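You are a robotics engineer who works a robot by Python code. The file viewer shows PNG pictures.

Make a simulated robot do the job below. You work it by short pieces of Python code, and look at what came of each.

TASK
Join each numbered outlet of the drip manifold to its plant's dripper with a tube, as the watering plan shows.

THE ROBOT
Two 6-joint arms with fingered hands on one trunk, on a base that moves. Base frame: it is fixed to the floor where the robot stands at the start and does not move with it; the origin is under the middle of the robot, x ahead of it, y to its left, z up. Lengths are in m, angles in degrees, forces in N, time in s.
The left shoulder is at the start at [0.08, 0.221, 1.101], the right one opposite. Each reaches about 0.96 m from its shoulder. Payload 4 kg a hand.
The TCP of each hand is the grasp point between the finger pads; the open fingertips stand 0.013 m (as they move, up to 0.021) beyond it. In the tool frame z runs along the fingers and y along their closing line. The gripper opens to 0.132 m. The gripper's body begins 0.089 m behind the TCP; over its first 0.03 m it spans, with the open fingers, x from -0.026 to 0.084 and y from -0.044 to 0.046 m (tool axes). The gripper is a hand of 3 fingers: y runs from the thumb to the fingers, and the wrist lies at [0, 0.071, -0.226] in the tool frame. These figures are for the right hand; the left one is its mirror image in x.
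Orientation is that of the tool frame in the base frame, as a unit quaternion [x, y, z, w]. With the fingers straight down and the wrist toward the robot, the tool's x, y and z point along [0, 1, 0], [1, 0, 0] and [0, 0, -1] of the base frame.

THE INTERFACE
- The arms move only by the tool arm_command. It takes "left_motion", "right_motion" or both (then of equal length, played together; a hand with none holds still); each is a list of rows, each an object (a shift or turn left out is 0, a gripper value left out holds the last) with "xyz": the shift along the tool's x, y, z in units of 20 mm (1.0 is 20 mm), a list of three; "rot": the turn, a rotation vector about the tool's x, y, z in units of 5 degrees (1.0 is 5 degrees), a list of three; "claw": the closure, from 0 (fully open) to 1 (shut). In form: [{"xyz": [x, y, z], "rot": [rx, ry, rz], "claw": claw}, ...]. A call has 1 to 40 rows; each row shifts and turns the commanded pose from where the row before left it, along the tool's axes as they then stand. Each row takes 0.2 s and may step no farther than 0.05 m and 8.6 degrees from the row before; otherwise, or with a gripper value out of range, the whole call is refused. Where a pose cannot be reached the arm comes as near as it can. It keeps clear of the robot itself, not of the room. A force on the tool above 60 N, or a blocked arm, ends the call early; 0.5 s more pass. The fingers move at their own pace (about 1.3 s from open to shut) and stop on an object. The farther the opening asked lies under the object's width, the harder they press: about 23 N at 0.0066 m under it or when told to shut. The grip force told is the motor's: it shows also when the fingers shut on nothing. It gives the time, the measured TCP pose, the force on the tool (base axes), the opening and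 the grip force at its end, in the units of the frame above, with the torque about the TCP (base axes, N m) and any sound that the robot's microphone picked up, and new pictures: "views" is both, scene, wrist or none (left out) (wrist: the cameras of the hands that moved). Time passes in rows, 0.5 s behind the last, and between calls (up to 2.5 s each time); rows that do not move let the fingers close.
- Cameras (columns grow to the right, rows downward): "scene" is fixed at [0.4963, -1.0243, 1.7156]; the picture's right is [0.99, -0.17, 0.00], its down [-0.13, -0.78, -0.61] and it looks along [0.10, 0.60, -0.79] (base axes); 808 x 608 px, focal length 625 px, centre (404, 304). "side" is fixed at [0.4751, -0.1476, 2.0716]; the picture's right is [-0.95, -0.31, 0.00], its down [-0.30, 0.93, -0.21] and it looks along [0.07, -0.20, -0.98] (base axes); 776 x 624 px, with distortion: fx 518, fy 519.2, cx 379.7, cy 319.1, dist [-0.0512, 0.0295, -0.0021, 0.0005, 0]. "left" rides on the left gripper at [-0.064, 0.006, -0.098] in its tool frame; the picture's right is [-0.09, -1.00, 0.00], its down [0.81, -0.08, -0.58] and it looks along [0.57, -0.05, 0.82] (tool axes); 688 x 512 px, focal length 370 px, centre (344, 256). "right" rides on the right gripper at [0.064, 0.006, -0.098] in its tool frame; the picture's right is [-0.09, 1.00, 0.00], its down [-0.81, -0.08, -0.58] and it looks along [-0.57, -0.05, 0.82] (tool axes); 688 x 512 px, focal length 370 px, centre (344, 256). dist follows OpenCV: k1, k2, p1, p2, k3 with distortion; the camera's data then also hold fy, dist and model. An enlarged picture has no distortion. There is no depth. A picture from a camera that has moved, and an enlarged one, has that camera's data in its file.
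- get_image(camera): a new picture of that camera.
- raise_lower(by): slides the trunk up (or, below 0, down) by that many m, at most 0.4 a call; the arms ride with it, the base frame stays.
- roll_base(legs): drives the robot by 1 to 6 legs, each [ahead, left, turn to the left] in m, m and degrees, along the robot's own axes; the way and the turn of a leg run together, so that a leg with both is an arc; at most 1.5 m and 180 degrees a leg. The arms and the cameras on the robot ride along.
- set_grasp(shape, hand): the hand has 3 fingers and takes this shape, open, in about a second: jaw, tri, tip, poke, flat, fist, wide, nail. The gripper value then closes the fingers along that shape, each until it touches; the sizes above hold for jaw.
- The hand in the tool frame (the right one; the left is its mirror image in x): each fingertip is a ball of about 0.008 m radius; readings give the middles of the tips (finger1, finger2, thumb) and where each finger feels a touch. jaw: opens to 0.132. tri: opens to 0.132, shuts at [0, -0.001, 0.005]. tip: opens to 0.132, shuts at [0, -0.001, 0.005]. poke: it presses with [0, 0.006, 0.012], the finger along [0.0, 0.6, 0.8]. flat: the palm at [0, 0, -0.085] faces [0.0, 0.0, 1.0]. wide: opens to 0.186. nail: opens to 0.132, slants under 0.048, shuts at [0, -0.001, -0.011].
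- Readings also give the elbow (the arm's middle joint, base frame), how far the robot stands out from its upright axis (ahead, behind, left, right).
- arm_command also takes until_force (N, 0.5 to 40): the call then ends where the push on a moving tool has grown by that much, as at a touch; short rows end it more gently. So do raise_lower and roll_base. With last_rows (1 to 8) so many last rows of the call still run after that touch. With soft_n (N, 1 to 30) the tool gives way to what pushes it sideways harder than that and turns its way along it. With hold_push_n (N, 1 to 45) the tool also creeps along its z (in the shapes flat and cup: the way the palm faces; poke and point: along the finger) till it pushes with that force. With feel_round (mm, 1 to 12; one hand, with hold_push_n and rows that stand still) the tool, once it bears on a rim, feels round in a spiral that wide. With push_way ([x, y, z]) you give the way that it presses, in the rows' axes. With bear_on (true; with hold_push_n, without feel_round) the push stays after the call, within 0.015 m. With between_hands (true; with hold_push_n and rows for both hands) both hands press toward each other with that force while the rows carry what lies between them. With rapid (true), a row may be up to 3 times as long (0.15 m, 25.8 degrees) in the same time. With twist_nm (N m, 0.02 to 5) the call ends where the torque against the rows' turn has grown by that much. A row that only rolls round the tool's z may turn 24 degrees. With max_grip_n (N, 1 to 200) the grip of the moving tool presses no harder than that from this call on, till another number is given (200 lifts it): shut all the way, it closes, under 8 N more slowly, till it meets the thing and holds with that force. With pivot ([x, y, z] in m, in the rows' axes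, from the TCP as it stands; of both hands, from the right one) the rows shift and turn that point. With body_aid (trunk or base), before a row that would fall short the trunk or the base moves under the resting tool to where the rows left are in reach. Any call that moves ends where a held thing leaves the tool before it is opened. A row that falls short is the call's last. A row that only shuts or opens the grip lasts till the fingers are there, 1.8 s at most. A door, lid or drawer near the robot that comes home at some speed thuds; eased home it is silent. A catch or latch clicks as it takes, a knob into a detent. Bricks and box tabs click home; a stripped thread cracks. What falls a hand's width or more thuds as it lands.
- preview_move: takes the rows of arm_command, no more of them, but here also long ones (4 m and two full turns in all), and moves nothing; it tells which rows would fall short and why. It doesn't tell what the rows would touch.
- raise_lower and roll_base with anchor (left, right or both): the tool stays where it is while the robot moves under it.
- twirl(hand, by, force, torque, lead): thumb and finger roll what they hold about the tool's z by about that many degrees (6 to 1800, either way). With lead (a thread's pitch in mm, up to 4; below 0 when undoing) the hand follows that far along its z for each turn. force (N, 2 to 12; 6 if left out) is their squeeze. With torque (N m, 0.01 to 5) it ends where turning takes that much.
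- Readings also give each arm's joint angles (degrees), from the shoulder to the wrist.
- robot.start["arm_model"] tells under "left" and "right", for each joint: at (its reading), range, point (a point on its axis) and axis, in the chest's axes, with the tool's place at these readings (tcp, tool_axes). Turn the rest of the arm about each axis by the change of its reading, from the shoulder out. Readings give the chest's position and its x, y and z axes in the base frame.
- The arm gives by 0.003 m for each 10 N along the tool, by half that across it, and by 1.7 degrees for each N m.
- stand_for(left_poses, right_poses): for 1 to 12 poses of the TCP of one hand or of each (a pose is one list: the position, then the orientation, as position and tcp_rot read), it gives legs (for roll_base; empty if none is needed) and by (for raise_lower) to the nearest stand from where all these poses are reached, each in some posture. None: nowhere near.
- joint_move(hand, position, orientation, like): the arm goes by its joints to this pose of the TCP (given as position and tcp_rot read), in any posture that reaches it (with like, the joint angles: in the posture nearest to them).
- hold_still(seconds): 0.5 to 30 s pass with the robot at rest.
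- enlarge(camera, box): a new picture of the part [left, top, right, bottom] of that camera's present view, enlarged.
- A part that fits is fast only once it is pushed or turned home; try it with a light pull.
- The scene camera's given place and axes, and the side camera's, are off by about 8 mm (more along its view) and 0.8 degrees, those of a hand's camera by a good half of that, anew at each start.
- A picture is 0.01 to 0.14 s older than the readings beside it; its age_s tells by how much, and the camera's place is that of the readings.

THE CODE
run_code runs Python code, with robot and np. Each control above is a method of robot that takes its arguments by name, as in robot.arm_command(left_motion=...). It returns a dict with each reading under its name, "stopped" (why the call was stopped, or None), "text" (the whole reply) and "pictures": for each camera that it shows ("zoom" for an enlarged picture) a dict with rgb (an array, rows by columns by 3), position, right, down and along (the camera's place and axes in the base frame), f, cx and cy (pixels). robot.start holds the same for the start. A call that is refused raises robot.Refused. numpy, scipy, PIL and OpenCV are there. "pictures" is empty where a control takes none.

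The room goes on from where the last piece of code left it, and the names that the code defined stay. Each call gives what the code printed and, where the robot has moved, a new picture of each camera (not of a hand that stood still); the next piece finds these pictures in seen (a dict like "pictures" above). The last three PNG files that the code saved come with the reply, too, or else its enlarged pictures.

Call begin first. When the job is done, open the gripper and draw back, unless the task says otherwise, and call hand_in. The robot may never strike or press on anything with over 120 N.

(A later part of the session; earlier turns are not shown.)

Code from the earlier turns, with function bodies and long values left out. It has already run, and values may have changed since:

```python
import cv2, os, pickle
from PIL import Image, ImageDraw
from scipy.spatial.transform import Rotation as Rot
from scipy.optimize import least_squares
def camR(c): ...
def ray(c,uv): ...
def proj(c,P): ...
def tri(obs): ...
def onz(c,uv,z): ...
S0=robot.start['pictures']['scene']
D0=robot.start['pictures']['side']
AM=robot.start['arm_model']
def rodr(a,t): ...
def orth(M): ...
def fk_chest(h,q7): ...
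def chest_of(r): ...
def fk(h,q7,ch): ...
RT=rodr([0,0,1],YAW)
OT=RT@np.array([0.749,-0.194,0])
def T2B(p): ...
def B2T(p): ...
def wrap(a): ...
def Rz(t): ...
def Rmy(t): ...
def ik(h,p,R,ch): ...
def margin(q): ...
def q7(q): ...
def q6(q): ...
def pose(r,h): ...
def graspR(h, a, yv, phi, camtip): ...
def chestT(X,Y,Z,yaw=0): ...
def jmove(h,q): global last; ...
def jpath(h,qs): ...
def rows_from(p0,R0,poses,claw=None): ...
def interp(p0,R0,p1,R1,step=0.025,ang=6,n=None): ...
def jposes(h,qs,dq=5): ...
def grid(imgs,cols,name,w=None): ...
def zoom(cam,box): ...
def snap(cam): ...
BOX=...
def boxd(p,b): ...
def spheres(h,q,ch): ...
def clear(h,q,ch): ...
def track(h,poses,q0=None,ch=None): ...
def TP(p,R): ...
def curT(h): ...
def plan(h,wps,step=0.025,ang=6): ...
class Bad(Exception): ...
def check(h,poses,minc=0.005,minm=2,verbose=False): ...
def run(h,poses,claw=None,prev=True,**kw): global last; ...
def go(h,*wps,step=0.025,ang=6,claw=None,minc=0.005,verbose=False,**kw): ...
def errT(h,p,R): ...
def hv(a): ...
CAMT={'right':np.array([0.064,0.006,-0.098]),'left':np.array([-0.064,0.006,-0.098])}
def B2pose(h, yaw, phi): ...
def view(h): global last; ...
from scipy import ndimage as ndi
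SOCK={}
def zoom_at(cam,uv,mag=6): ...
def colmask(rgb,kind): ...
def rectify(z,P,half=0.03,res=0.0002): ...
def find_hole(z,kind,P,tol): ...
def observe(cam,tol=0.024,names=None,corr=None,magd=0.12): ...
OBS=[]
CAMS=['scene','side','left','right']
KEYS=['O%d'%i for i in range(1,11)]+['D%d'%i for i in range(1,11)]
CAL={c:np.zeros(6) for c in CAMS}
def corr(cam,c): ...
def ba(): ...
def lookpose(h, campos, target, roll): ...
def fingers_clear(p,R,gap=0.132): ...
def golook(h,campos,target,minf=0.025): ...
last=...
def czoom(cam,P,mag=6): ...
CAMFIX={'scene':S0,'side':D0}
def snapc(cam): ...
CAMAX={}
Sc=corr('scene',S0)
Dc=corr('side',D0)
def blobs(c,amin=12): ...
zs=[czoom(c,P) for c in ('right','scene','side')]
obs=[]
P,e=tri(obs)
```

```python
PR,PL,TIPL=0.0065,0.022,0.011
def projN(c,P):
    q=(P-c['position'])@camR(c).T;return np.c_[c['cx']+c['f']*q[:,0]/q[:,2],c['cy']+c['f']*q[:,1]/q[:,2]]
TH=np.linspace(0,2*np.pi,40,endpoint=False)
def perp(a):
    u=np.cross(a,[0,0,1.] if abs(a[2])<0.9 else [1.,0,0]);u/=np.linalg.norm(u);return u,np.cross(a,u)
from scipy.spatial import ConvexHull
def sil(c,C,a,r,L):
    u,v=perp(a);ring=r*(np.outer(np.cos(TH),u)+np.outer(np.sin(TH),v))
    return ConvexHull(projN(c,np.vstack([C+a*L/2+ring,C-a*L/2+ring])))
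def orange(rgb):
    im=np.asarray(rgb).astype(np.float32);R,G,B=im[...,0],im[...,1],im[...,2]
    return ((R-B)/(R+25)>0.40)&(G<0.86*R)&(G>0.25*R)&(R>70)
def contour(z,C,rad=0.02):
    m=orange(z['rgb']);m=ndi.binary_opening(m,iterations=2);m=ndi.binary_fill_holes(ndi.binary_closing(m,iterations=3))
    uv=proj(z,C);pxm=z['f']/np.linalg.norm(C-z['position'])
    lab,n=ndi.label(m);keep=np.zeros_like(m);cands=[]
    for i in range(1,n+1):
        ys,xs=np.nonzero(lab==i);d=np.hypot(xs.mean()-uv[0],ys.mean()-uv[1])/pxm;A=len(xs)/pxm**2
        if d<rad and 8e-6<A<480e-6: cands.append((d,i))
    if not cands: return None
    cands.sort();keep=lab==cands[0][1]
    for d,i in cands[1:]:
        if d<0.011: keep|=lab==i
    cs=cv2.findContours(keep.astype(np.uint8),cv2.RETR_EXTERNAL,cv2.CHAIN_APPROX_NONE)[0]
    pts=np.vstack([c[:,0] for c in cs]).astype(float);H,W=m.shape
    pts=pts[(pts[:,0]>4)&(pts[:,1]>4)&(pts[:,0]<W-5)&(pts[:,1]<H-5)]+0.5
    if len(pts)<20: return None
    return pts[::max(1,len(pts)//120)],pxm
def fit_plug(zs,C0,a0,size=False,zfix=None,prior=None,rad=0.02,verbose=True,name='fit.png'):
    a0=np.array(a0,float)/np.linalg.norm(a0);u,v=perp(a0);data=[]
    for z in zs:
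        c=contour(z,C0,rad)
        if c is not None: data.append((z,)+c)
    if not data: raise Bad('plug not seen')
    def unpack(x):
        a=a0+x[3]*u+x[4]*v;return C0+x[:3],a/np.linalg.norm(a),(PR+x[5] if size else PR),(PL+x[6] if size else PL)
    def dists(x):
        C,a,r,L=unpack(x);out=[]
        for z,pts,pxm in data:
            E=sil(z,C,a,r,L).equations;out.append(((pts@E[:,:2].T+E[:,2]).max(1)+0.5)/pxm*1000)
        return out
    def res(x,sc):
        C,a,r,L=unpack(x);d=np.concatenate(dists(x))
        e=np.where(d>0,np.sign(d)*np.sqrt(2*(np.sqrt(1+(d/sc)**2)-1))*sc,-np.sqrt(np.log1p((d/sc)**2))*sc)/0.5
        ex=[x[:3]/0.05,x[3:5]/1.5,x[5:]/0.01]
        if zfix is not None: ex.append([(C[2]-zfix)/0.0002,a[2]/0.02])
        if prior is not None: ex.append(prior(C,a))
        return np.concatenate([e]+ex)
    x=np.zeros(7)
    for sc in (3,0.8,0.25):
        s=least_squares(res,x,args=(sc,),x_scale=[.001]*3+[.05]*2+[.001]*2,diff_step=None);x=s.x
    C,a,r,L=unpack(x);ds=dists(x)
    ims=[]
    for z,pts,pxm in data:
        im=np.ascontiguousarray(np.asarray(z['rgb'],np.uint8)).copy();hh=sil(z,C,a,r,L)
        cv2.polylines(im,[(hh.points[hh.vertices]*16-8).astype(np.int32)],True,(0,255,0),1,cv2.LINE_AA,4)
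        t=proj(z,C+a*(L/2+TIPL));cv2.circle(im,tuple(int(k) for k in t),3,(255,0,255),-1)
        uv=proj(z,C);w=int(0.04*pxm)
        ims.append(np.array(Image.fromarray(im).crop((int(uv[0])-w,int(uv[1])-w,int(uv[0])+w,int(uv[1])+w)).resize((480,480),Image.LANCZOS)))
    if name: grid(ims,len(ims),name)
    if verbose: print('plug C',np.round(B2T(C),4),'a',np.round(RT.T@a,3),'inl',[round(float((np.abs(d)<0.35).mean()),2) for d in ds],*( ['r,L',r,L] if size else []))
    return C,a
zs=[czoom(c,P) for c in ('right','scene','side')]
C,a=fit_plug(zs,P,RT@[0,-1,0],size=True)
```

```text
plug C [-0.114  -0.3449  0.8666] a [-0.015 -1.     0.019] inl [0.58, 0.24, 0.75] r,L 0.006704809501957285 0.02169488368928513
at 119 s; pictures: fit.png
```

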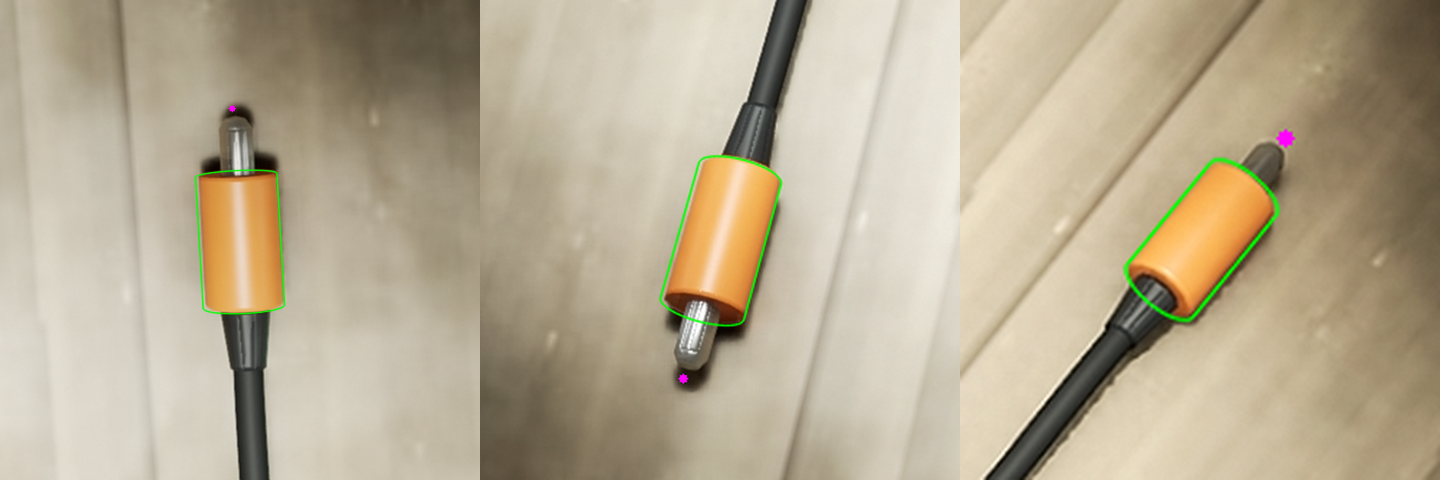

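```python
TIPL=0.009;ZT=0.860;ZP=ZT+PR
BOX={'table':([-0.32,-0.54,0.5],[0.32,0.54,ZT]),'manif':([-0.04,-0.29,0.5],[0.014,0.26,0.905]),
     'planter':([0.094,-0.47,0.5],[0.26,0.48,0.965]),'drip':([0.113,-0.432,0.5],[0.139,0.44,0.991]),'plants':([0.165,-0.46,0.5],[0.27,0.47,1.05]),'board':([0.27,-0.28,0.5],[0.34,0.28,1.5])}
c0,C0=chest_of(last);print(B2T(c0))
def bestq(h,p,R,ch,sel=None):
    s=ik(h,*TP(p,R),ch)
    return [(np.round(q).astype(int).tolist(),round(margin(q)),clear(h,q,ch)[0]) for q in s if margin(q)>-10]
for dz in (0,0.07,0.13):
    ch=(c0+[0,0,dz],C0);print('dz',dz)
    for p in ([-0.27,-0.38,0.87],[-0.25,-0.5,0.87],[-0.114,-0.345,0.87],[-0.165,-0.17,0.87],[-0.07,-0.25,0.87],[0.057,-0.345,0.87],[-0.25,0.06,0.87]):
        print(' pick',p,bestq('right',p,graspR('right',[0,-1,0],[0,0,-1],10,0),ch))
    for p in ([0,0.229,0.924],[0,0.03,0.924],[0,-0.22,0.924],[0.126,0.05,1.01],[0.126,-0.42,1.01]):
        for yaw in (0,25):
            print(' ins',p,yaw,bestq('right',p,graspR('right',[0,0,-1],hv(yaw),10,0),ch))
```

```text
[-0.612  -0.0003  1.4481]
dz 0
 pick [-0.27, -0.38, 0.87] []
 pick [-0.25, -0.5, 0.87] [([33, 8, 90, 146, 124, 137], -9, 0.03), ([33, 8, 90, -34, -124, -43], -9, 0.03)]
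 pick [-0.114, -0.345, 0.87] []
 pick [-0.165, -0.17, 0.87] []
 pick [-0.07, -0.25, 0.87] []
 pick [0.057, -0.345, 0.87] []
 pick [-0.25, 0.06, 0.87] []
 ins [0, 0.229, 0.924] 0 [([-51, 24, 44, 35, 17, 64], 42, 0.003), ([-51, 24, 44, -145, -17, -116], 19, 0.003)]
 ins [0, 0.229, 0.924] 25 [([-39, 19, 53, -72, 28, 162], 10, 0.003), ([-39, 19, 53, 108, -28, -18], 51, 0.003)]
 ins [0, 0.03, 0.924] 0 [([-30, 0, 78, -66, 12, 161], 11, 0.004), ([-30, 0, 78, 114, -12, -19], 50, 0.004)]
 ins [0, 0.03, 0.924] 25 [([-15, 2, 75, -89, 51, 176], -4, 0.003), ([-15, 2, 75, 91, -51, -4], 64, 0.003)]
 ins [0, -0.22, 0.924] 0 [([12, -6, 84, -90, 52, 177], -5, 0.004), ([12, -6, 84, 90, -52, -3], 60, 0.004)]
 ins [0, -0.22, 0.924] 25 [([22, 6, 71, -97, 87, 173], -1, 0.003), ([22, 6, 71, 83, -87, -7], 28, 0.003)]
 ins [0.126, 0.05, 1.01] 0 [([-25, 17, 71, -108, 17, -157], 15, 0.017), ([-25, 17, 71, 72, -17, 23], 69, 0.017)]
 ins [0.126, 0.05, 1.01] 25 [([-14, 20, 66, -96, 52, -173], -1, 0.004), ([-14, 20, 66, 84, -52, 7], 63, 0.004)]
 ins [0.126, -0.42, 1.01] 0 [([31, 23, 62, -96, 71, -177], -5, 0.026), ([31, 23, 62, 84, -71, 3], 44, 0.026)]
 ins [0.126, -0.42, 1.01] 25 []
dz 0.07
 pick [-0.27, -0.38, 0.87] [([19, -3, 91, 156, 122, 158], -7, 0.03), ([19, -3, 91, -24, -122, -22], -7, 0.03)]
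 pick [-0.25, -0.5, 0.87] [([33, 8, 78, 149, 114, 144], 1, 0.03), ([33, 8, 78, -31, -114, -36], 1, 0.03)]
 pick [-0.114, -0.345, 0.87] [([9, 21, 60, 164, 119, 171], -4, 0.03), ([9, 21, 60, -16, -119, -9], -4, 0.03)]
 pick [-0.165, -0.17, 0.87] []
 pick [-0.07, -0.25, 0.87] [([-2, 29, 47, 172, 117, -176], -8, -0.015), ([-2, 29, 47, -8, -117, 4], -2, -0.015)]
 pick [0.057, -0.345, 0.87] []
 pick [-0.25, 0.06, 0.87] [([-42, 17, 66, -158, 118, -130], -3, 0.03), ([-42, 17, 66, 22, -118, 50], -3, 0.03)]
 ins [0, 0.229, 0.924] 0 []
 ins [0, 0.229, 0.924] 25 []
 ins [0, 0.03, 0.924] 0 [([-30, 6, 58, -31, 22, 124], 48, 0.004), ([-30, 6, 58, 149, -22, -56], 15, 0.004)]
 ins [0, 0.03, 0.924] 25 [([-15, 8, 55, -78, 52, 158], 14, 0.003), ([-15, 8, 55, 102, -52, -22], 53, 0.003)]
 ins [0, -0.22, 0.924] 0 [([12, -1, 66, -80, 53, 161], 11, 0.004), ([12, -1, 66, 100, -53, -19], 62, 0.004)]
 ins [0, -0.22, 0.924] 25 [([22, 12, 49, -96, 85, 158], 14, 0.003), ([22, 12, 49, 84, -85, -22], 30, 0.003)]
 ins [0.126, 0.05, 1.01] 0 [([-25, 21, 53, -63, 18, 156], 16, 0.017), ([-25, 21, 53, 117, -18, -24], 47, 0.017)]
 ins [0.126, 0.05, 1.01] 25 [([-14, 25, 46, -85, 52, 168], 4, 0.004), ([-14, 25, 46, 95, -52, -12], 44, 0.004)]
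 ins [0.126, -0.42, 1.01] 0 [([31, 28, 41, -91, 70, 167], 5, 0.026), ([31, 28, 41, 89, -70, -13], 39, 0.026)]
 ins [0.126, -0.42, 1.01] 25 []
dz 0.13
 pick [-0.27, -0.38, 0.87] [([19, -1, 78, 159, 113, 162], 2, 0.03), ([19, -1, 78, -21, -113, -18], 2, 0.03)]
 pick [-0.25, -0.5, 0.87] [([33, 11, 64, 151, 104, 150], 11, 0.03), ([33, 11, 64, -29, -104, -30], 11, 0.03)]
 pick [-0.114, -0.345, 0.87] [([9, 26, 41, 166, 106, 175], -3, 0.029), ([9, 26, 41, -14, -106, -5], 9, 0.03)]
 pick [-0.165, -0.17, 0.87] [([-12, 15, 58, 0, -114, 15], 1, 0.03)]
 pick [-0.07, -0.25, 0.87] []
 pick [0.057, -0.345, 0.87] []
 pick [-0.25, 0.06, 0.87] [([-42, 21, 49, -160, 106, -135], 4, 0.03), ([-42, 21, 49, 20, -106, 45], 9, 0.03)]
 ins [0, 0.229, 0.924] 0 []
 ins [0, 0.229, 0.924] 25 []
 ins [0, 0.03, 0.924] 0 [([-30, 18, 27, -17, 39, 109], 25, 0.004), ([-30, 18, 27, 163, -39, -71], 1, 0.004)]
 ins [0, 0.03, 0.924] 25 []
 ins [0, -0.22, 0.924] 0 [([12, 7, 43, -70, 57, 143], 29, 0.004), ([12, 7, 43, 110, -57, -37], 41, 0.004)]
 ins [0, -0.22, 0.924] 25 []
 ins [0.126, 0.05, 1.01] 0 [([-25, 32, 22, -31, 32, 122], 20, 0.017), ([-25, 32, 22, 149, -32, -58], 15, 0.017)]
 ins [0.126, 0.05, 1.01] 25 []
 ins [0.126, -0.42, 1.01] 0 []
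 ins [0.126, -0.42, 1.01] 25 []
at 119 s; pictures: none, as the robot has not moved
```

```python
def rel(h,d=(0,0,0),rv=(0,0,0),step=0.01,ang=4,claw=None,n=None,tail=0,**kw):
    # shift d and turn rv (deg), both in table axes, from the present pose
    global last
    p,R=pose(last,h);p1=p+RT@np.array(d,float);R1=Rot.from_rotvec(RT@np.radians(rv)).as_matrix()@R
    rows=rows_from(p,R,interp(p,R,p1,R1,step,ang,n),claw)+[{}]*tail
    last=robot.arm_command(**{h+'_motion':rows},**kw)
    if last['stopped']: print('stopped:',last['stopped'])
    return last
def claw(h,c,n=1,**kw):
    global last
    last=robot.arm_command(**{h+'_motion':[{'claw':float(c)}]+[{}]*(n-1)},**kw)
    if last['stopped']: print('stopped:',last['stopped'])
    return last
def st(h):
    p,R=curT(h);print(h,'p',np.round(p,4),'F',np.round(RT.T@np.array(last[h+'_force']),1),'gap',last[h+'_finger_gap'],'grip',last[h+'_finger_force'],'tips',np.round(np.array(last[h+'_fingertips'])*1000,1).tolist(),{k:v for k,v in last.items() if ('touch' in k or 'sound' in k or 'feel' in k or 'heard' in k)})
h='right'
CT,aT=B2T(C),RT.T@a;aT[2]=0;aT/=np.linalg.norm(aT)
Rg=graspR(h,aT,[0,0,-1],5,1)
S_TH=0.0195
pinch=CT+aT*(PL/2-S_TH)
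pg=pinch-Rg@[0,-0.0005,0.0045];pg[2]=0.874
claw(h,0.8)
go(h,(pg+[0,0,0.12],Rg),verbose=True)
go(h,(pg+[0,0,0.025],Rg),verbose=True,step=0.015)
print(errT(h,pg+[0,0,0.025],Rg));st(h)
zs=[czoom('right',C,3),czoom('scene',C)]
C1,a1=fit_plug(zs[:1],C,a,zfix=ZP)
C1,a1=fit_plug(zs,C,a)
```

```text
right margin -21 clear (0.127, 'knT', 'manif') dq 5 end [ 14.   2. 119. 185.  81. -15.]
Traceback (most recent call last):
  File "code22", line 24, in <module>
    go(h,(pg+[0,0,0.12],Rg),verbose=True)
    ~~^^^^^^^^^^^^^^^^^^^^^^^^^^^^^^^^^^^
  File "code14", line 58, in go
    poses=plan(h,wps,step,ang);check(h,poses,minc,verbose=verbose)
                               ~~~~~^^^^^^^^^^^^^^^^^^^^^^^^^^^^^^
  File "code14", line 43, in check
    if m<minm or c[0]<minc or dq>30: raise Bad('check failed')
                                     ^^^^^^^^^^^^^^^^^^^^^^^^^
Bad: check failed
at 122 s; pictures: scene, right, side
```

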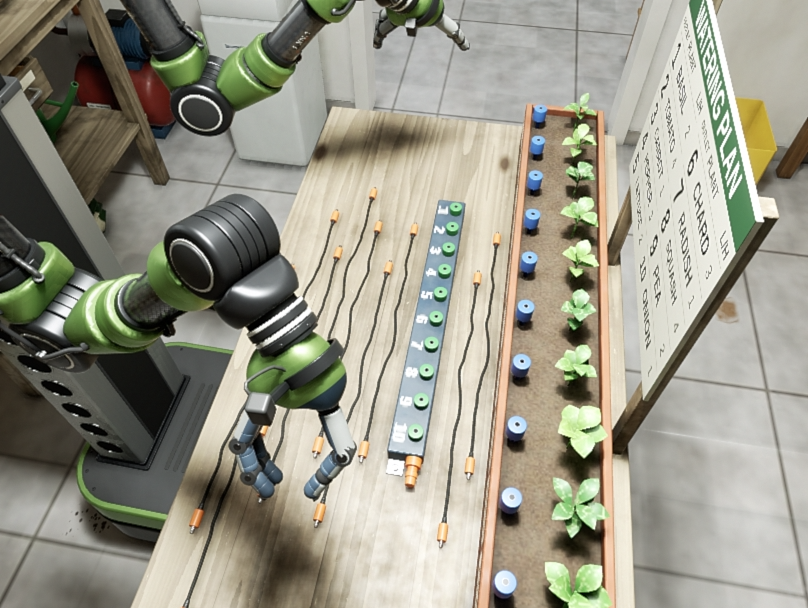

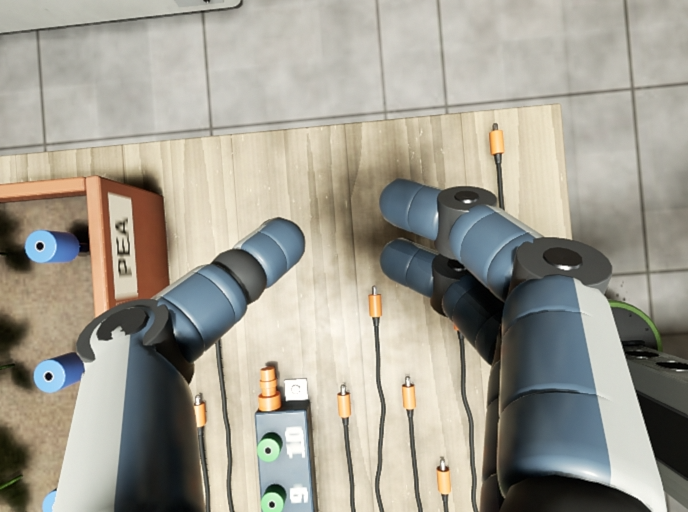

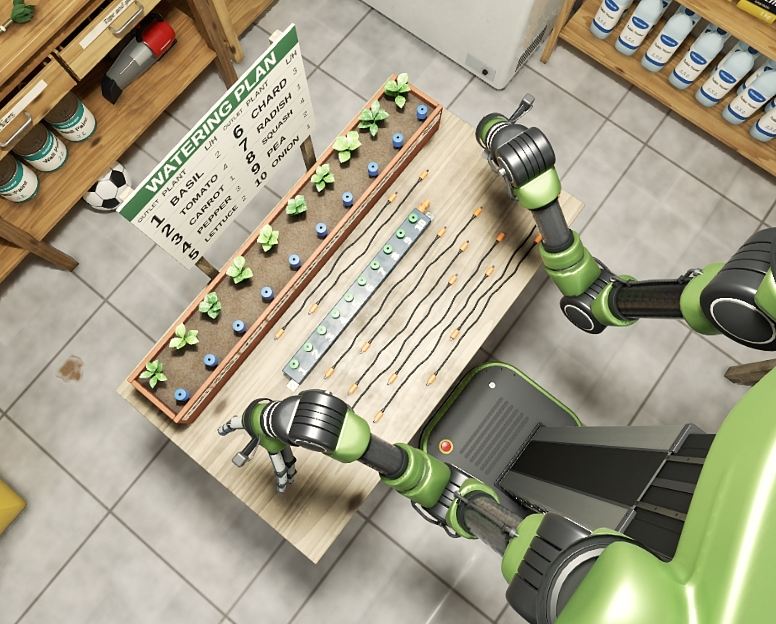

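```python
def toolcam(h,c):
    # calibrated camera expressed in the tool frame (free of pose-reading noise)
    x=CAL[h];A=CAMAX[h];d=dict(c);d['position']=CAMT[h]+A.T@x[:3]
    d['right'],d['down'],d['along']=Rot.from_rotvec(x[3:]).as_matrix()@A;return d
cT=toolcam('right',seen['right'])
def onx(c,uv,x):
    o,d=ray(c,uv);return o+d*(x-o[0])/d[0]
for n,uv,x in (('f1 tip',(407,205),.012),('f1 dist',(466,197),.022),('f1 mid',(562,258),.023),('f2 tip',(404,260),-.012),('th tip',(281,241),0),('th dist',(241,274),0.0),('th mid',(120,322),.011),('th base',(110,500),0),('f1 base',(585,500),.012)):
    print(n,np.round(onx(cT,uv,x)*1000,1))
print(last['right_fingertips'])
grid([zoom('scene',[200,330,400,520])['rgb'],zoom('scene',[140,170,380,400])['rgb']],2,'b.png')
```

```text
f1 tip [12.  22.4  3.3]
f1 dist [ 22.   35.6 -14.1]
f1 mid [ 23.   45.7 -45.4]
f2 tip [-12.   22.    6.4]
th tip [  0.  -21.6   6.5]
th dist [  0.  -31.8 -11.6]
th mid [ 11.  -50.6 -42.3]
th base [  0.  -40.1 -75.7]
f1 base [ 12.   33.4 -83.1]
[[0.0123, 0.0214, 0.0048], [-0.0127, 0.0214, 0.0054], [0.0003, -0.0224, 0.0037]]
at 122 s; pictures: b.png
```

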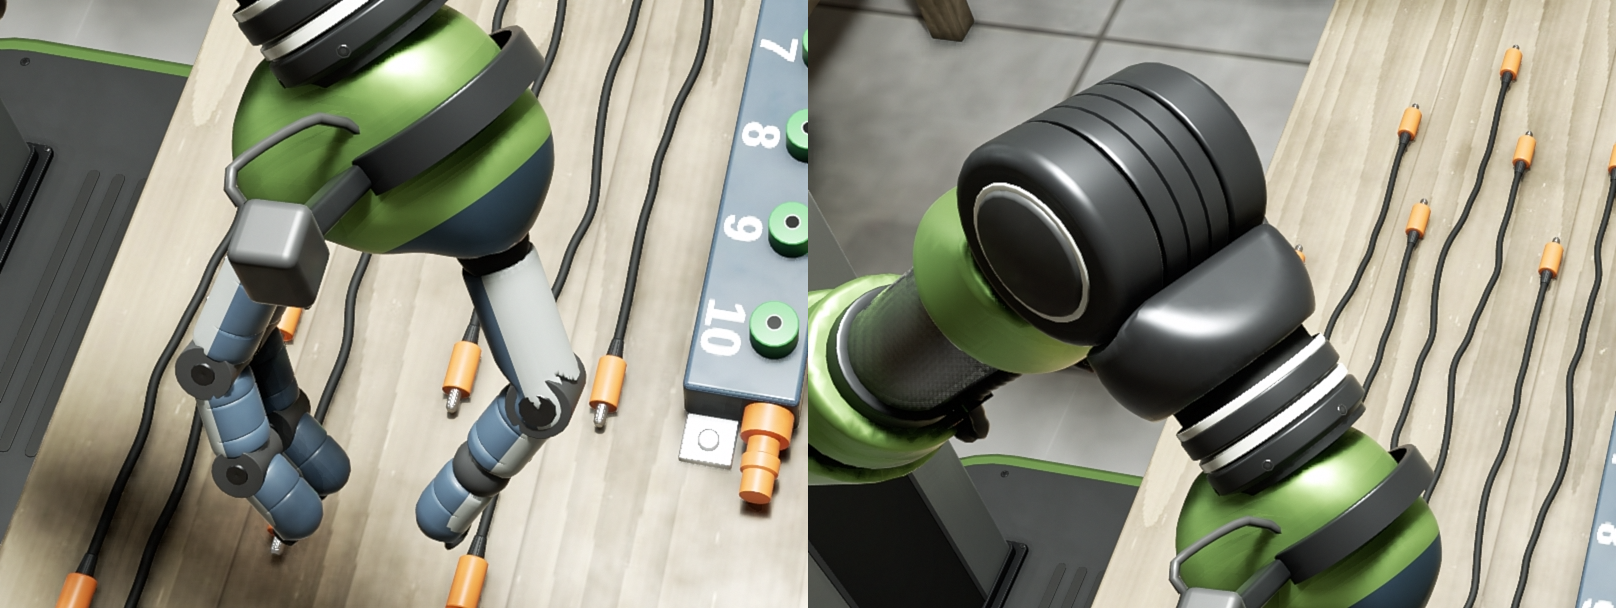

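```python
GAP={'left':0.03,'right':0.03}
def hand_spheres(h,gap):
    s=1 if h=='right' else -1;t=gap/2+0.008;L=[]
    def chain(n,pts,rs):
        for i in range(len(pts)-1):
            for f in (0,0.5) if i else (0,0.33,0.66):
                L.append((n+str(i),np.array(pts[i])*(1-f)+np.array(pts[i+1])*f,rs[i]*(1-f)+rs[i+1]*f))
    for x in (0.012,-0.012): chain('f',[(x,t,.005),(x,t+.014,-.014),(x,t*0.75+.030,-.045),(x,.030,-.09)],[.008,.009,.011,.012])
    chain('t',[(0,-t,.004),(0,-t-.010,-.012),(0,-t*0.75-.034,-.042),(0,-.033,-.09)],[.008,.009,.012,.012])
    L+=[('palm',np.array([0,-0.012,-0.115]),0.034),('palm',np.array([0,0.014,-0.115]),0.034),('ring',np.array([0,0,-0.135]),0.045),('cam',np.array([s*0.070,0.006,-0.106]),0.02),('cam',np.array([s*0.045,0.006,-0.12]),0.012),('flange',np.array([0,0.0257,-0.172]),0.036)]
    return [l[0] for l in L],np.array([l[1] for l in L]),np.array([l[2] for l in L])
_HS={}
def spheres(h,q,ch):
    p,R,pts,ax=fk(h,q7(q),ch);key=(h,round(GAP[h],3))
    if key not in _HS: _HS[key]=hand_spheres(h,GAP[h])
    n,c,r=_HS[key]
    A=[('elbow',pts[2],0.075),('fore1',pts[3],0.055),('fore2',(pts[3]+pts[4])/2,0.042),('wrist',pts[4],0.05),('wrist',pts[4]+0.025*ax[4],0.05),('wrist',pts[4]-0.025*ax[4],0.05),('upper',(pts[1]+pts[2])/2,0.06),('upper',(pts[1]+3*pts[2])/4,0.06)]
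    return [a[0] for a in A]+n,np.vstack([[a[1] for a in A],c@R.T+p]),np.r_[[a[2] for a in A],r]
def set_boxes():
    global BN,BLO,BHI
    BN=list(BOX);BLO=np.array([BOX[k][0] for k in BN]);BHI=np.array([BOX[k][1] for k in BN])
BOX={'table':([-0.32,-0.54,0.5],[0.32,0.54,ZT]),'manif':([-0.042,-0.25,0.5],[0.014,0.26,0.894]),'outl':([-0.016,-0.234,0.5],[0.008,0.242,0.9045]),'inlet':([-0.04,-0.292,0.5],[0.008,-0.24,0.888]),
     'planter':([0.096,-0.47,0.5],[0.26,0.48,0.965]),'plants':([0.165,-0.46,0.5],[0.27,0.47,1.05]),'board':([0.27,-0.28,0.5],[0.34,0.28,1.5])}
for j in range(1,11):
    t=B2T(SOCK['D%d'%j]);BOX['D%d'%j]=([t[0]-.012,t[1]-.012,0.5],[t[0]+.012,t[1]+.012,t[2]])
set_boxes()
def clear(h,q,ch,skip=()):
    n,c,r=spheres(h,q,ch);t=(c-OT)@RT
    d=np.maximum(BLO[None]-t[:,None],t[:,None]-BHI[None]);D=np.linalg.norm(np.maximum(d,0),axis=2)+np.minimum(d.max(2),0)-r[:,None]
    if skip:
        for i,k in enumerate(n):
            if k in skip: D[i]=9
    i,j=np.unravel_index(D.argmin(),D.shape);return (round(float(D[i,j]),4),n[i],BN[j])
# heights of manifold top / planter rim from two cameras
for nm,a,b in (('manifold near corner',(388.2,449.6),(431.5,218.5)),):
    print(nm,B2T(tri([(Sc,a),(Dc,b)])[0]))
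for dz in (-0.06,0,0.06):
    ch=(c0+[0,0,dz],C0);print('dz',dz)
    for p in ([-0.166,0.264],[-0.224,0.191],[-0.137,0.18],[-0.1,0.086],[-0.25,-0.061]):
        print(' pick',p,bestq('right',p+[0.874],graspR('right',[0,1,0],[0,0,-1],5,0),ch))
    for p in ([-0.2,0.1],[-0.2,-0.15],[-0.2,-0.35]):
        for yaw in (120,180,220,250):
            print(' pick',p,yaw,bestq('right',p+[0.874],graspR('right',hv(yaw),[0,0,-1],5,0),ch))
```

```text
manifold near corner [-0.0377 -0.2505  0.8929]
dz -0.06
 pick [-0.166, 0.264] [([-58, 28, 72, 148, 74, 61], 16, -0.0006), ([-58, 28, 72, -32, -74, -119], 41, -0.0006)]
 pick [-0.224, 0.191] [([-59, 13, 94, 149, 81, 58], 15, -0.0005), ([-59, 13, 94, -31, -81, -122], 34, -0.0005)]
 pick [-0.137, 0.18] [([-50, 20, 84, 152, 74, 51], 12, -0.0003), ([-50, 20, 84, -28, -74, -129], 41, -0.0004)]
 pick [-0.1, 0.086] [([-39, 14, 93, 159, 72, 40], 5, -0.0001), ([-39, 14, 93, -21, -72, -140], 32, -0.0001)]
 pick [-0.25, -0.061] [([-34, -17, 127, 162, 73, 34], 2, 0.0002), ([-34, -17, 127, -18, -73, -146], 20, 0.0001)]
 pick [-0.2, 0.1] 120 [([-44, 3, 107, -5, -70, -165], 7, -0.0002)]
 pick [-0.2, 0.1] 180 [([-36, 10, 99, -145, 87, -48], 19, -0.0001), ([-36, 10, 99, 35, -87, 132], 28, -0.0003)]
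 pick [-0.2, 0.1] 220 [([-36, 17, 89, -138, 109, -80], 6, -0.0002), ([-36, 17, 89, 42, -109, 100], 6, -0.0004)]
 pick [-0.2, 0.1] 250 [([-38, 22, 81, -142, 125, -104], -10, -0.0003), ([-38, 22, 81, 38, -125, 76], -10, -0.0005)]
 pick [-0.2, -0.15] 120 [([-5, -13, 123, -159, 75, -23], 5, 0.0003), ([-5, -13, 123, 21, -75, 157], 15, 0.0002)]
 pick [-0.2, -0.15] 180 [([-1, -2, 113, -137, 109, -73], 6, 0.0002), ([-1, -2, 113, 43, -109, 107], 6, 0.0)]
 pick [-0.2, -0.15] 220 []
 pick [-0.2, -0.15] 250 []
 pick [-0.2, -0.35] 120 [([31, -5, 116, -143, 93, -52], 21, 0.0002), ([31, -5, 116, 37, -93, 128], 22, 0.0001)]
 pick [-0.2, -0.35] 180 []
 pick [-0.2, -0.35] 220 []
 pick [-0.2, -0.35] 250 []
dz 0
 pick [-0.166, 0.264] [([-58, 29, 61, 146, 66, 66], 18, -0.0006), ([-58, 29, 61, -34, -66, -114], 49, -0.0006)]
 pick [-0.224, 0.191] [([-59, 12, 85, 147, 73, 63], 17, -0.0005), ([-59, 12, 85, -33, -73, -117], 42, -0.0005)]
 pick [-0.137, 0.18] [([-50, 19, 75, 151, 66, 56], 13, -0.0003), ([-50, 19, 75, -29, -66, -124], 48, -0.0004)]
 pick [-0.1, 0.086] [([-39, 13, 84, 157, 63, 44], 7, -0.0), ([-39, 13, 84, -23, -63, -136], 36, -0.0001)]
 pick [-0.25, -0.061] [([-34, -19, 118, 161, 63, 38], 3, 0.0002), ([-34, -19, 118, -19, -63, -142], 29, 0.0001)]
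 pick [-0.2, 0.1] 120 [([-44, 2, 98, -6, -60, -164], 8, -0.0002)]
 pick [-0.2, 0.1] 180 [([-36, 8, 90, -145, 79, -54], 19, -0.0001), ([-36, 8, 90, 35, -79, 126], 36, -0.0003)]
 pick [-0.2, 0.1] 220 [([-36, 16, 80, -140, 102, -87], 13, -0.0002), ([-36, 16, 80, 40, -102, 93], 13, -0.0004)]
 pick [-0.2, 0.1] 250 [([-38, 22, 72, -145, 117, -111], -2, -0.0003), ([-38, 22, 72, 35, -117, 69], -2, -0.0005)]
 pick [-0.2, -0.15] 120 [([-5, -14, 115, -158, 66, -27], 6, 0.0003), ([-5, -14, 115, 22, -66, 153], 19, 0.0002)]
 pick [-0.2, -0.15] 180 [([-1, -4, 104, -139, 102, -80], 13, 0.0002), ([-1, -4, 104, 41, -102, 100], 13, 0.0)]
 pick [-0.2, -0.15] 220 [([-5, 3, 97, -144, 124, -110], -9, 0.0001), ([-5, 3, 97, 36, -124, 70], -9, -0.0001)]
 pick [-0.2, -0.15] 250 []
 pick [-0.2, -0.35] 120 [([31, -7, 107, -143, 84, -59], 21, 0.0002), ([31, -7, 107, 37, -84, 121], 31, 0.0001)]
 pick [-0.2, -0.35] 180 [([28, 4, 96, -142, 120, -104], -5, 0.0001), ([28, 4, 96, 38, -120, 76], -5, -0.0001)]
 pick [-0.2, -0.35] 220 []
 pick [-0.2, -0.35] 250 []
dz 0.06
 pick [-0.166, 0.264] [([-58, 32, 46, 142, 56, 75], 22, -0.0006), ([-58, 32, 46, -38, -56, -105], 44, -0.0006)]
 pick [-0.224, 0.191] [([-59, 13, 74, 145, 64, 69], 19, -0.0005), ([-59, 13, 74, -35, -64, -111], 48, -0.0005)]
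 pick [-0.137, 0.18] [([-50, 21, 63, 148, 57, 62], 16, -0.0003), ([-50, 21, 63, -32, -57, -118], 54, -0.0004)]
 pick [-0.1, 0.086] [([-39, 14, 73, 155, 54, 49], 9, -0.0001), ([-39, 14, 73, -25, -54, -131], 41, -0.0001)]
 pick [-0.25, -0.061] [([-34, -18, 108, 159, 54, 42], 5, 0.0002), ([-34, -18, 108, -21, -54, -138], 34, 0.0001)]
 pick [-0.2, 0.1] 120 [([-44, 2, 88, 174, 50, 17], -10, -0.0001), ([-44, 2, 88, -6, -50, -163], 9, -0.0002)]
 pick [-0.2, 0.1] 180 [([-36, 9, 80, -143, 71, -60], 21, -0.0001), ([-36, 9, 80, 37, -71, 120], 44, -0.0003)]
 pick [-0.2, 0.1] 220 [([-36, 17, 68, -140, 94, -93], 21, -0.0002), ([-36, 17, 68, 40, -94, 87], 21, -0.0004)]
 pick [-0.2, 0.1] 250 [([-38, 23, 59, -148, 108, -118], 7, -0.0003), ([-38, 23, 59, 32, -108, 62], 7, -0.0005)]
 pick [-0.2, -0.15] 120 [([-5, -14, 104, -156, 57, -32], 8, 0.0003), ([-5, -14, 104, 24, -57, 148], 24, 0.0002)]
 pick [-0.2, -0.15] 180 [([-1, -4, 94, -140, 94, -86], 21, 0.0002), ([-1, -4, 94, 40, -94, 94], 21, 0.0)]
 pick [-0.2, -0.15] 220 [([-5, 3, 87, -147, 115, -116], 0, 0.0001), ([-5, 3, 87, 33, -115, 64], 0, -0.0001)]
 pick [-0.2, -0.15] 250 []
 pick [-0.2, -0.35] 120 [([31, -6, 97, -142, 76, -65], 22, 0.0002), ([31, -6, 97, 38, -76, 115], 39, 0.0001)]
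 pick [-0.2, -0.35] 180 [([28, 4, 85, -145, 112, -110], 3, 0.0001), ([28, 4, 85, 35, -112, 70], 3, -0.0001)]
 pick [-0.2, -0.35] 220 []
 pick [-0.2, -0.35] 250 []
at 122 s; pictures: none, as the robot has not moved
```

```python
def other(h): return 'left' if h=='right' else 'right'
def armarm(h,q,ch):
    n1,c1,r1=spheres(h,q,ch);o=other(h);n2,c2,r2=spheres(o,q6(last[o+'_joint angles']),ch)
    D=np.linalg.norm(c1[:,None]-c2[None],axis=2)-r1[:,None]-r2[None];i,j=np.unravel_index(D.argmin(),D.shape)
    return (round(float(D[i,j]),3),n1[i],n2[j])
def checkq(h,qs,minc=0.005,minm=2,verbose=False,skip=()):
    ch=chest_of(last)
    m=min(margin(q) for q in qs);c=min(clear(h,q,ch,skip) for q in qs);aa=min(armarm(h,q,ch) for q in qs)
    dq=np.abs(np.diff(np.vstack([q6(last[h+'_joint angles']),qs]),axis=0)).max()
    bad=m<minm or c[0]<minc or dq>30 or aa[0]<0.02
    if verbose or bad: print(h,'margin',round(m),'clear',c,'arms',aa,'dq',round(dq),'end',np.round(qs[-1]))
    if bad: raise Bad('check failed')
def check(h,poses,minc=0.005,minm=2,verbose=False,skip=()):
    qs=track(h,poses)
    if qs is None: raise Bad('out of reach')
    checkq(h,qs,minc,minm,verbose,skip);return qs
def jgo(h,*qs,minc=0.05):
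    for q in qs:
        q0=q6(last[h+'_joint angles']);q=np.array(q,float)
        checkq(h,[q0+(q-q0)*s for s in np.linspace(0,1,25)[1:]],minc=minc,minm=-1)
        jmove(h,q)
claw('left',0.8);GAP['left']=GAP['right']=0.028
jgo('left',[30,10,120,125,65,0])
jgo('right',[7,10,120,110,30,-40],[0,10,120,60,-25,-70],[-10,10,118,10,-55,-110],[-30,10,110,-20,-80,-138])
```

```text
left None [0.6572, 0.2233, 1.1794] [30.2, 9.9, 0.0, 120.4, 125.1, 65.0, -0.2] 125.8
right None [0.4294, -0.8562, 1.3731] [7.0, 10.0, 0.0, 120.4, 110.2, 30.2, -40.2] 127.8
right None [0.5842, -0.5517, 1.4435] [0.0, 9.8, 0.0, 120.5, 59.3, -25.2, -69.3] 129.8
right None [0.6548, -0.4511, 1.1865] [-9.9, 9.8, 0.0, 118.4, 10.2, -55.0, -110.4] 131.6
right None [0.5656, -0.3954, 1.0073] [-30.4, 9.7, 0.0, 110.6, -20.4, -80.4, -137.9] 133.1
at 133 s; pictures: scene, right, left, side
```

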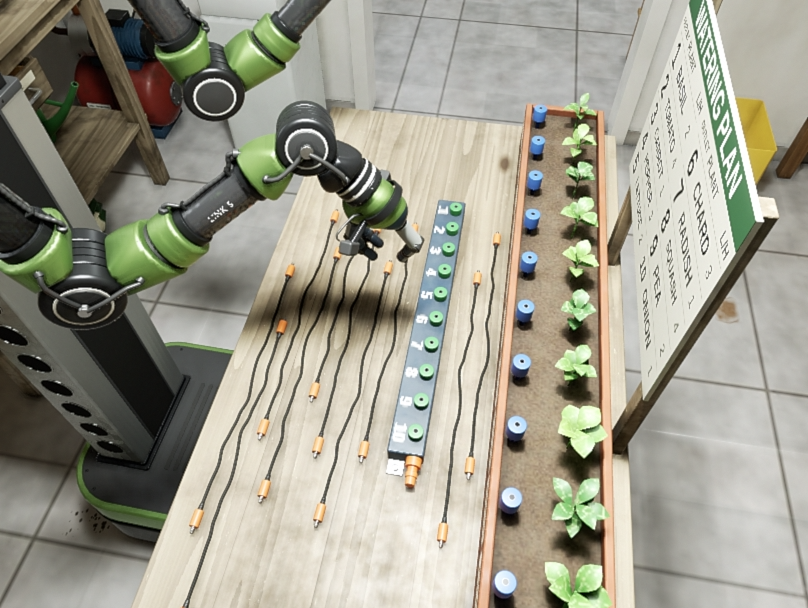

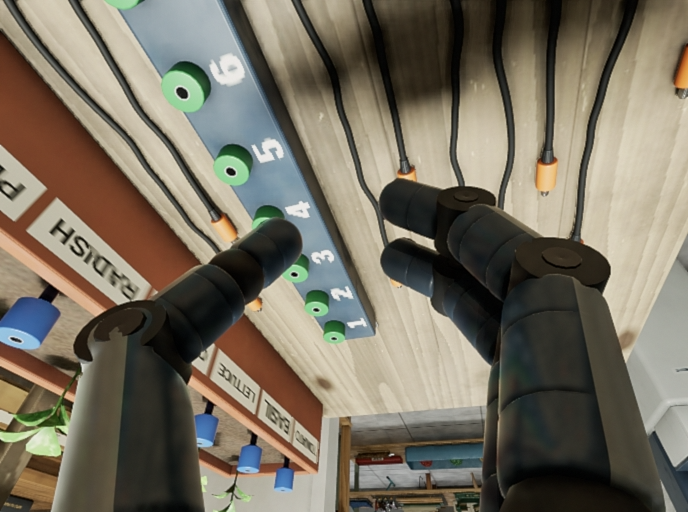

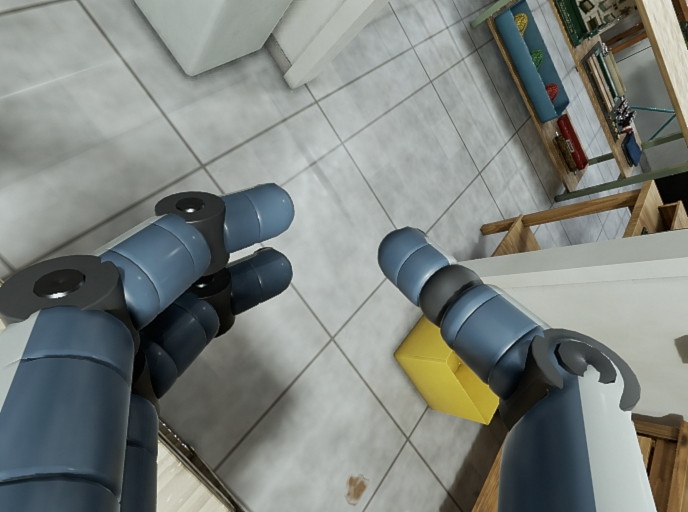

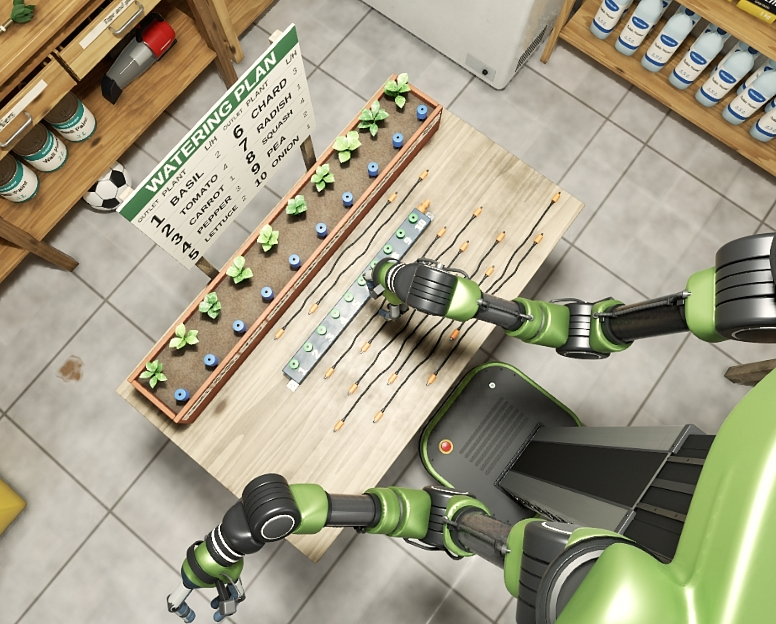

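```python
def go(h,*wps,step=0.025,ang=6,claw=None,minc=0.005,verbose=False,skip=(),**kw):
    poses=plan(h,wps,step,ang);check(h,poses,minc,verbose=verbose,skip=skip)
    return run(h,poses,claw,**kw)
def hcam(h,z):
    # hand picture, placed by the last TCP reading and the calibrated mount
    p,R=pose(last,h);d=toolcam(h,z)
    d['position']=p+R@d['position']
    for k in ('right','down','along'): d[k]=R@d[k]
    return d
def czoom(cam,P,mag=6):
    if cam in AM:
        c=hcam(cam,dict(f=369.9,cx=344.,cy=256.));return hcam(cam,zoom_at(cam,proj(c,P),mag))
    return corr(cam,zoom_at(cam,proj(corr(cam,CAMFIX[cam]),P),mag))
def grasp_pose(h,C,a,s_th=0.0195,phi=5):
    CT,aT=B2T(C),RT.T@a;aT[2]=0;aT/=np.linalg.norm(aT)
    Rg=graspR(h,aT,[0,0,-1],phi,0)
    pg=CT+aT*(PL/2-s_th)-Rg@[0,-0.0005,0.0045];pg[2]=ZT+0.008+0.005+0.012*np.sin(np.radians(phi))
    return pg,Rg
h='right'
C=T2B([-0.105,0.082,ZP]);a=RT@[0,1,0]
C,a=fit_plug([czoom('scene',C),czoom('right',C,4)],C,a)
pg,Rg=grasp_pose(h,C,a)
go(h,(pg+[0,0,0.08],Rg),(pg+[0,0,0.02],Rg),verbose=True,step=0.015)
print(errT(h,pg+[0,0,0.02],Rg));st(h)
zs=[czoom('right',C,2.5),czoom('scene',C)]
C1,a1=fit_plug(zs[:1],C,a,zfix=ZP)
C1,a1=fit_plug(zs[:1],C,a)
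C1,a1=fit_plug(zs,C,a)
```

```text
plug C [-0.103   0.0874  0.8759] a [0.124 0.783 0.61 ] inl [0.41, 0.27]
right margin 35 clear (0.0199, 'f0', 'table') arms (0.181, 'wrist', 'fore1') dq 3 end [ -39.   13.   88.  -27.  -70. -128.]
(array([-3.6,  0.1,  0.1]), array([0.09, 0.02, 0.07]))
right p [-0.1084  0.0788  0.8941] F [ 0.3 -0.1  0.8] gap 0.0268 grip 0.1 tips [[12.3, 21.4, 4.8], [-12.7, 21.4, 5.4], [-0.7, -22.4, 3.5]] {}
plug C [-0.1066  0.0934  0.8665] a [ 0.023  1.    -0.   ] inl [0.78]
plug C [-0.1065  0.0948  0.8659] a [-0.059  0.854  0.517] inl [0.71]
plug C [-0.1059  0.0971  0.8624] a [0.021 1.    0.007] inl [0.76, 0.77]
at 136 s; pictures: scene, right, side, fit.png
```

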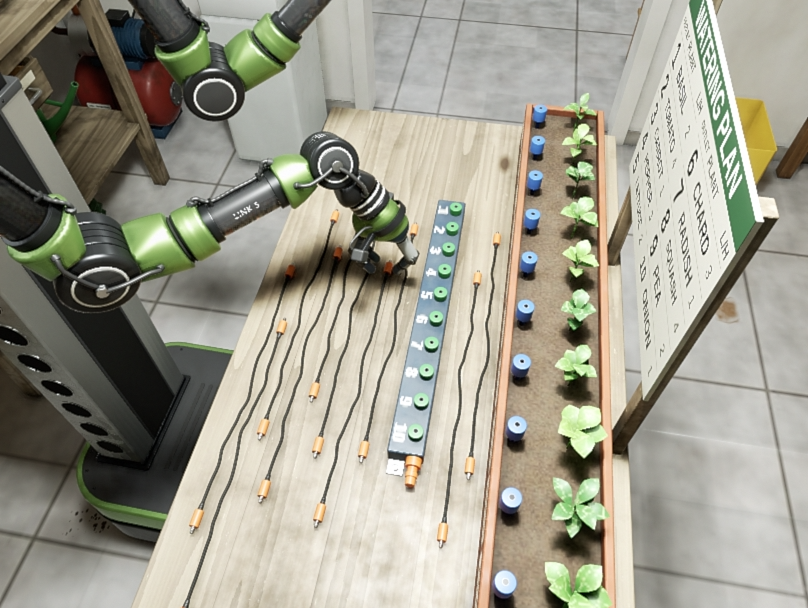

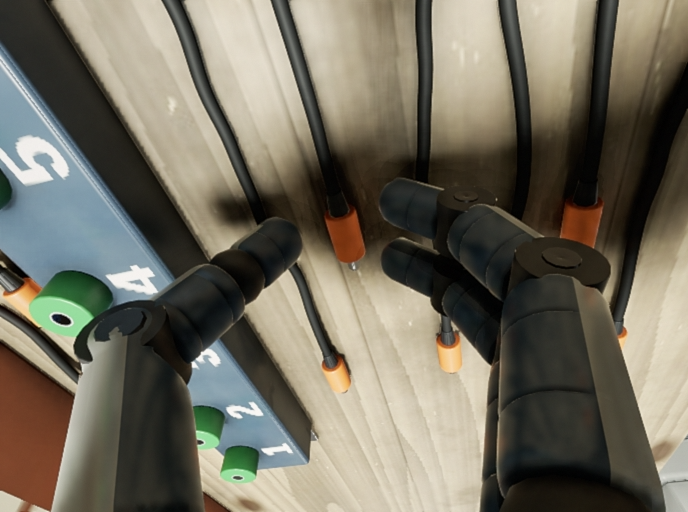

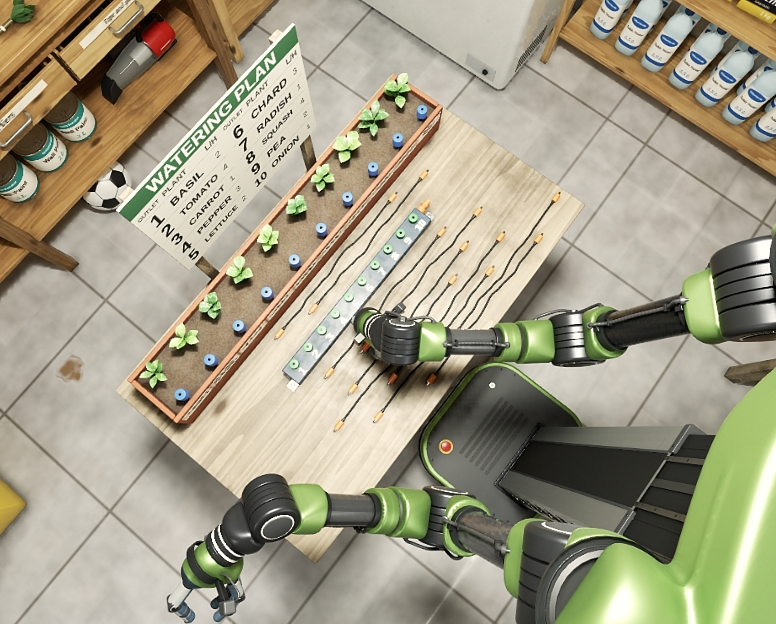

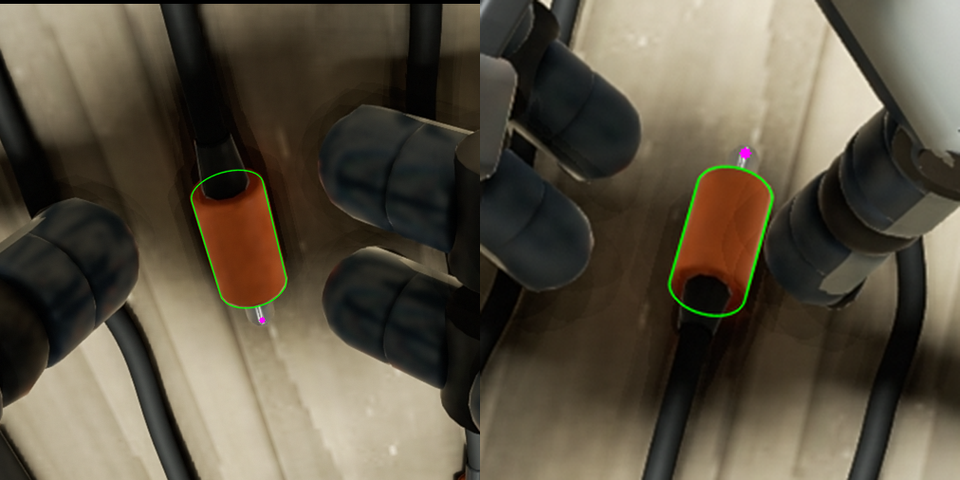

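```python
def orange(rgb):
    im=cv2.GaussianBlur(np.asarray(rgb).astype(np.float32),(0,0),1.0);R,G,B=im[...,0],im[...,1],im[...,2]
    return (((R-B)/(R+25)>0.40)&(G<0.84*R)&(R>110))|((R-G>0.33*R+3)&(R>24)&(B<G+8))
C1,a1=fit_plug(zs[:1],C1,RT@[0,1,0],zfix=ZP)
C1,a1=fit_plug(zs[1:],C1,RT@[0,1,0],zfix=ZP)
C1,a1=fit_plug(zs,C1,RT@[0,1,0])
grid([np.where(orange(z['rgb'])[...,None],255,z['rgb']) for z in zs],2,'m.png')
```

```text
plug C [-0.1076  0.0925  0.8667] a [0.132 0.991 0.02 ] inl [0.18]
plug C [-0.105   0.0935  0.8665] a [0.002 1.    0.016] inl [0.52]
plug C [-0.106   0.097   0.8617] a [0.033 0.98  0.198] inl [0.28, 0.38]
at 136 s; pictures: fit.png, m.png
```

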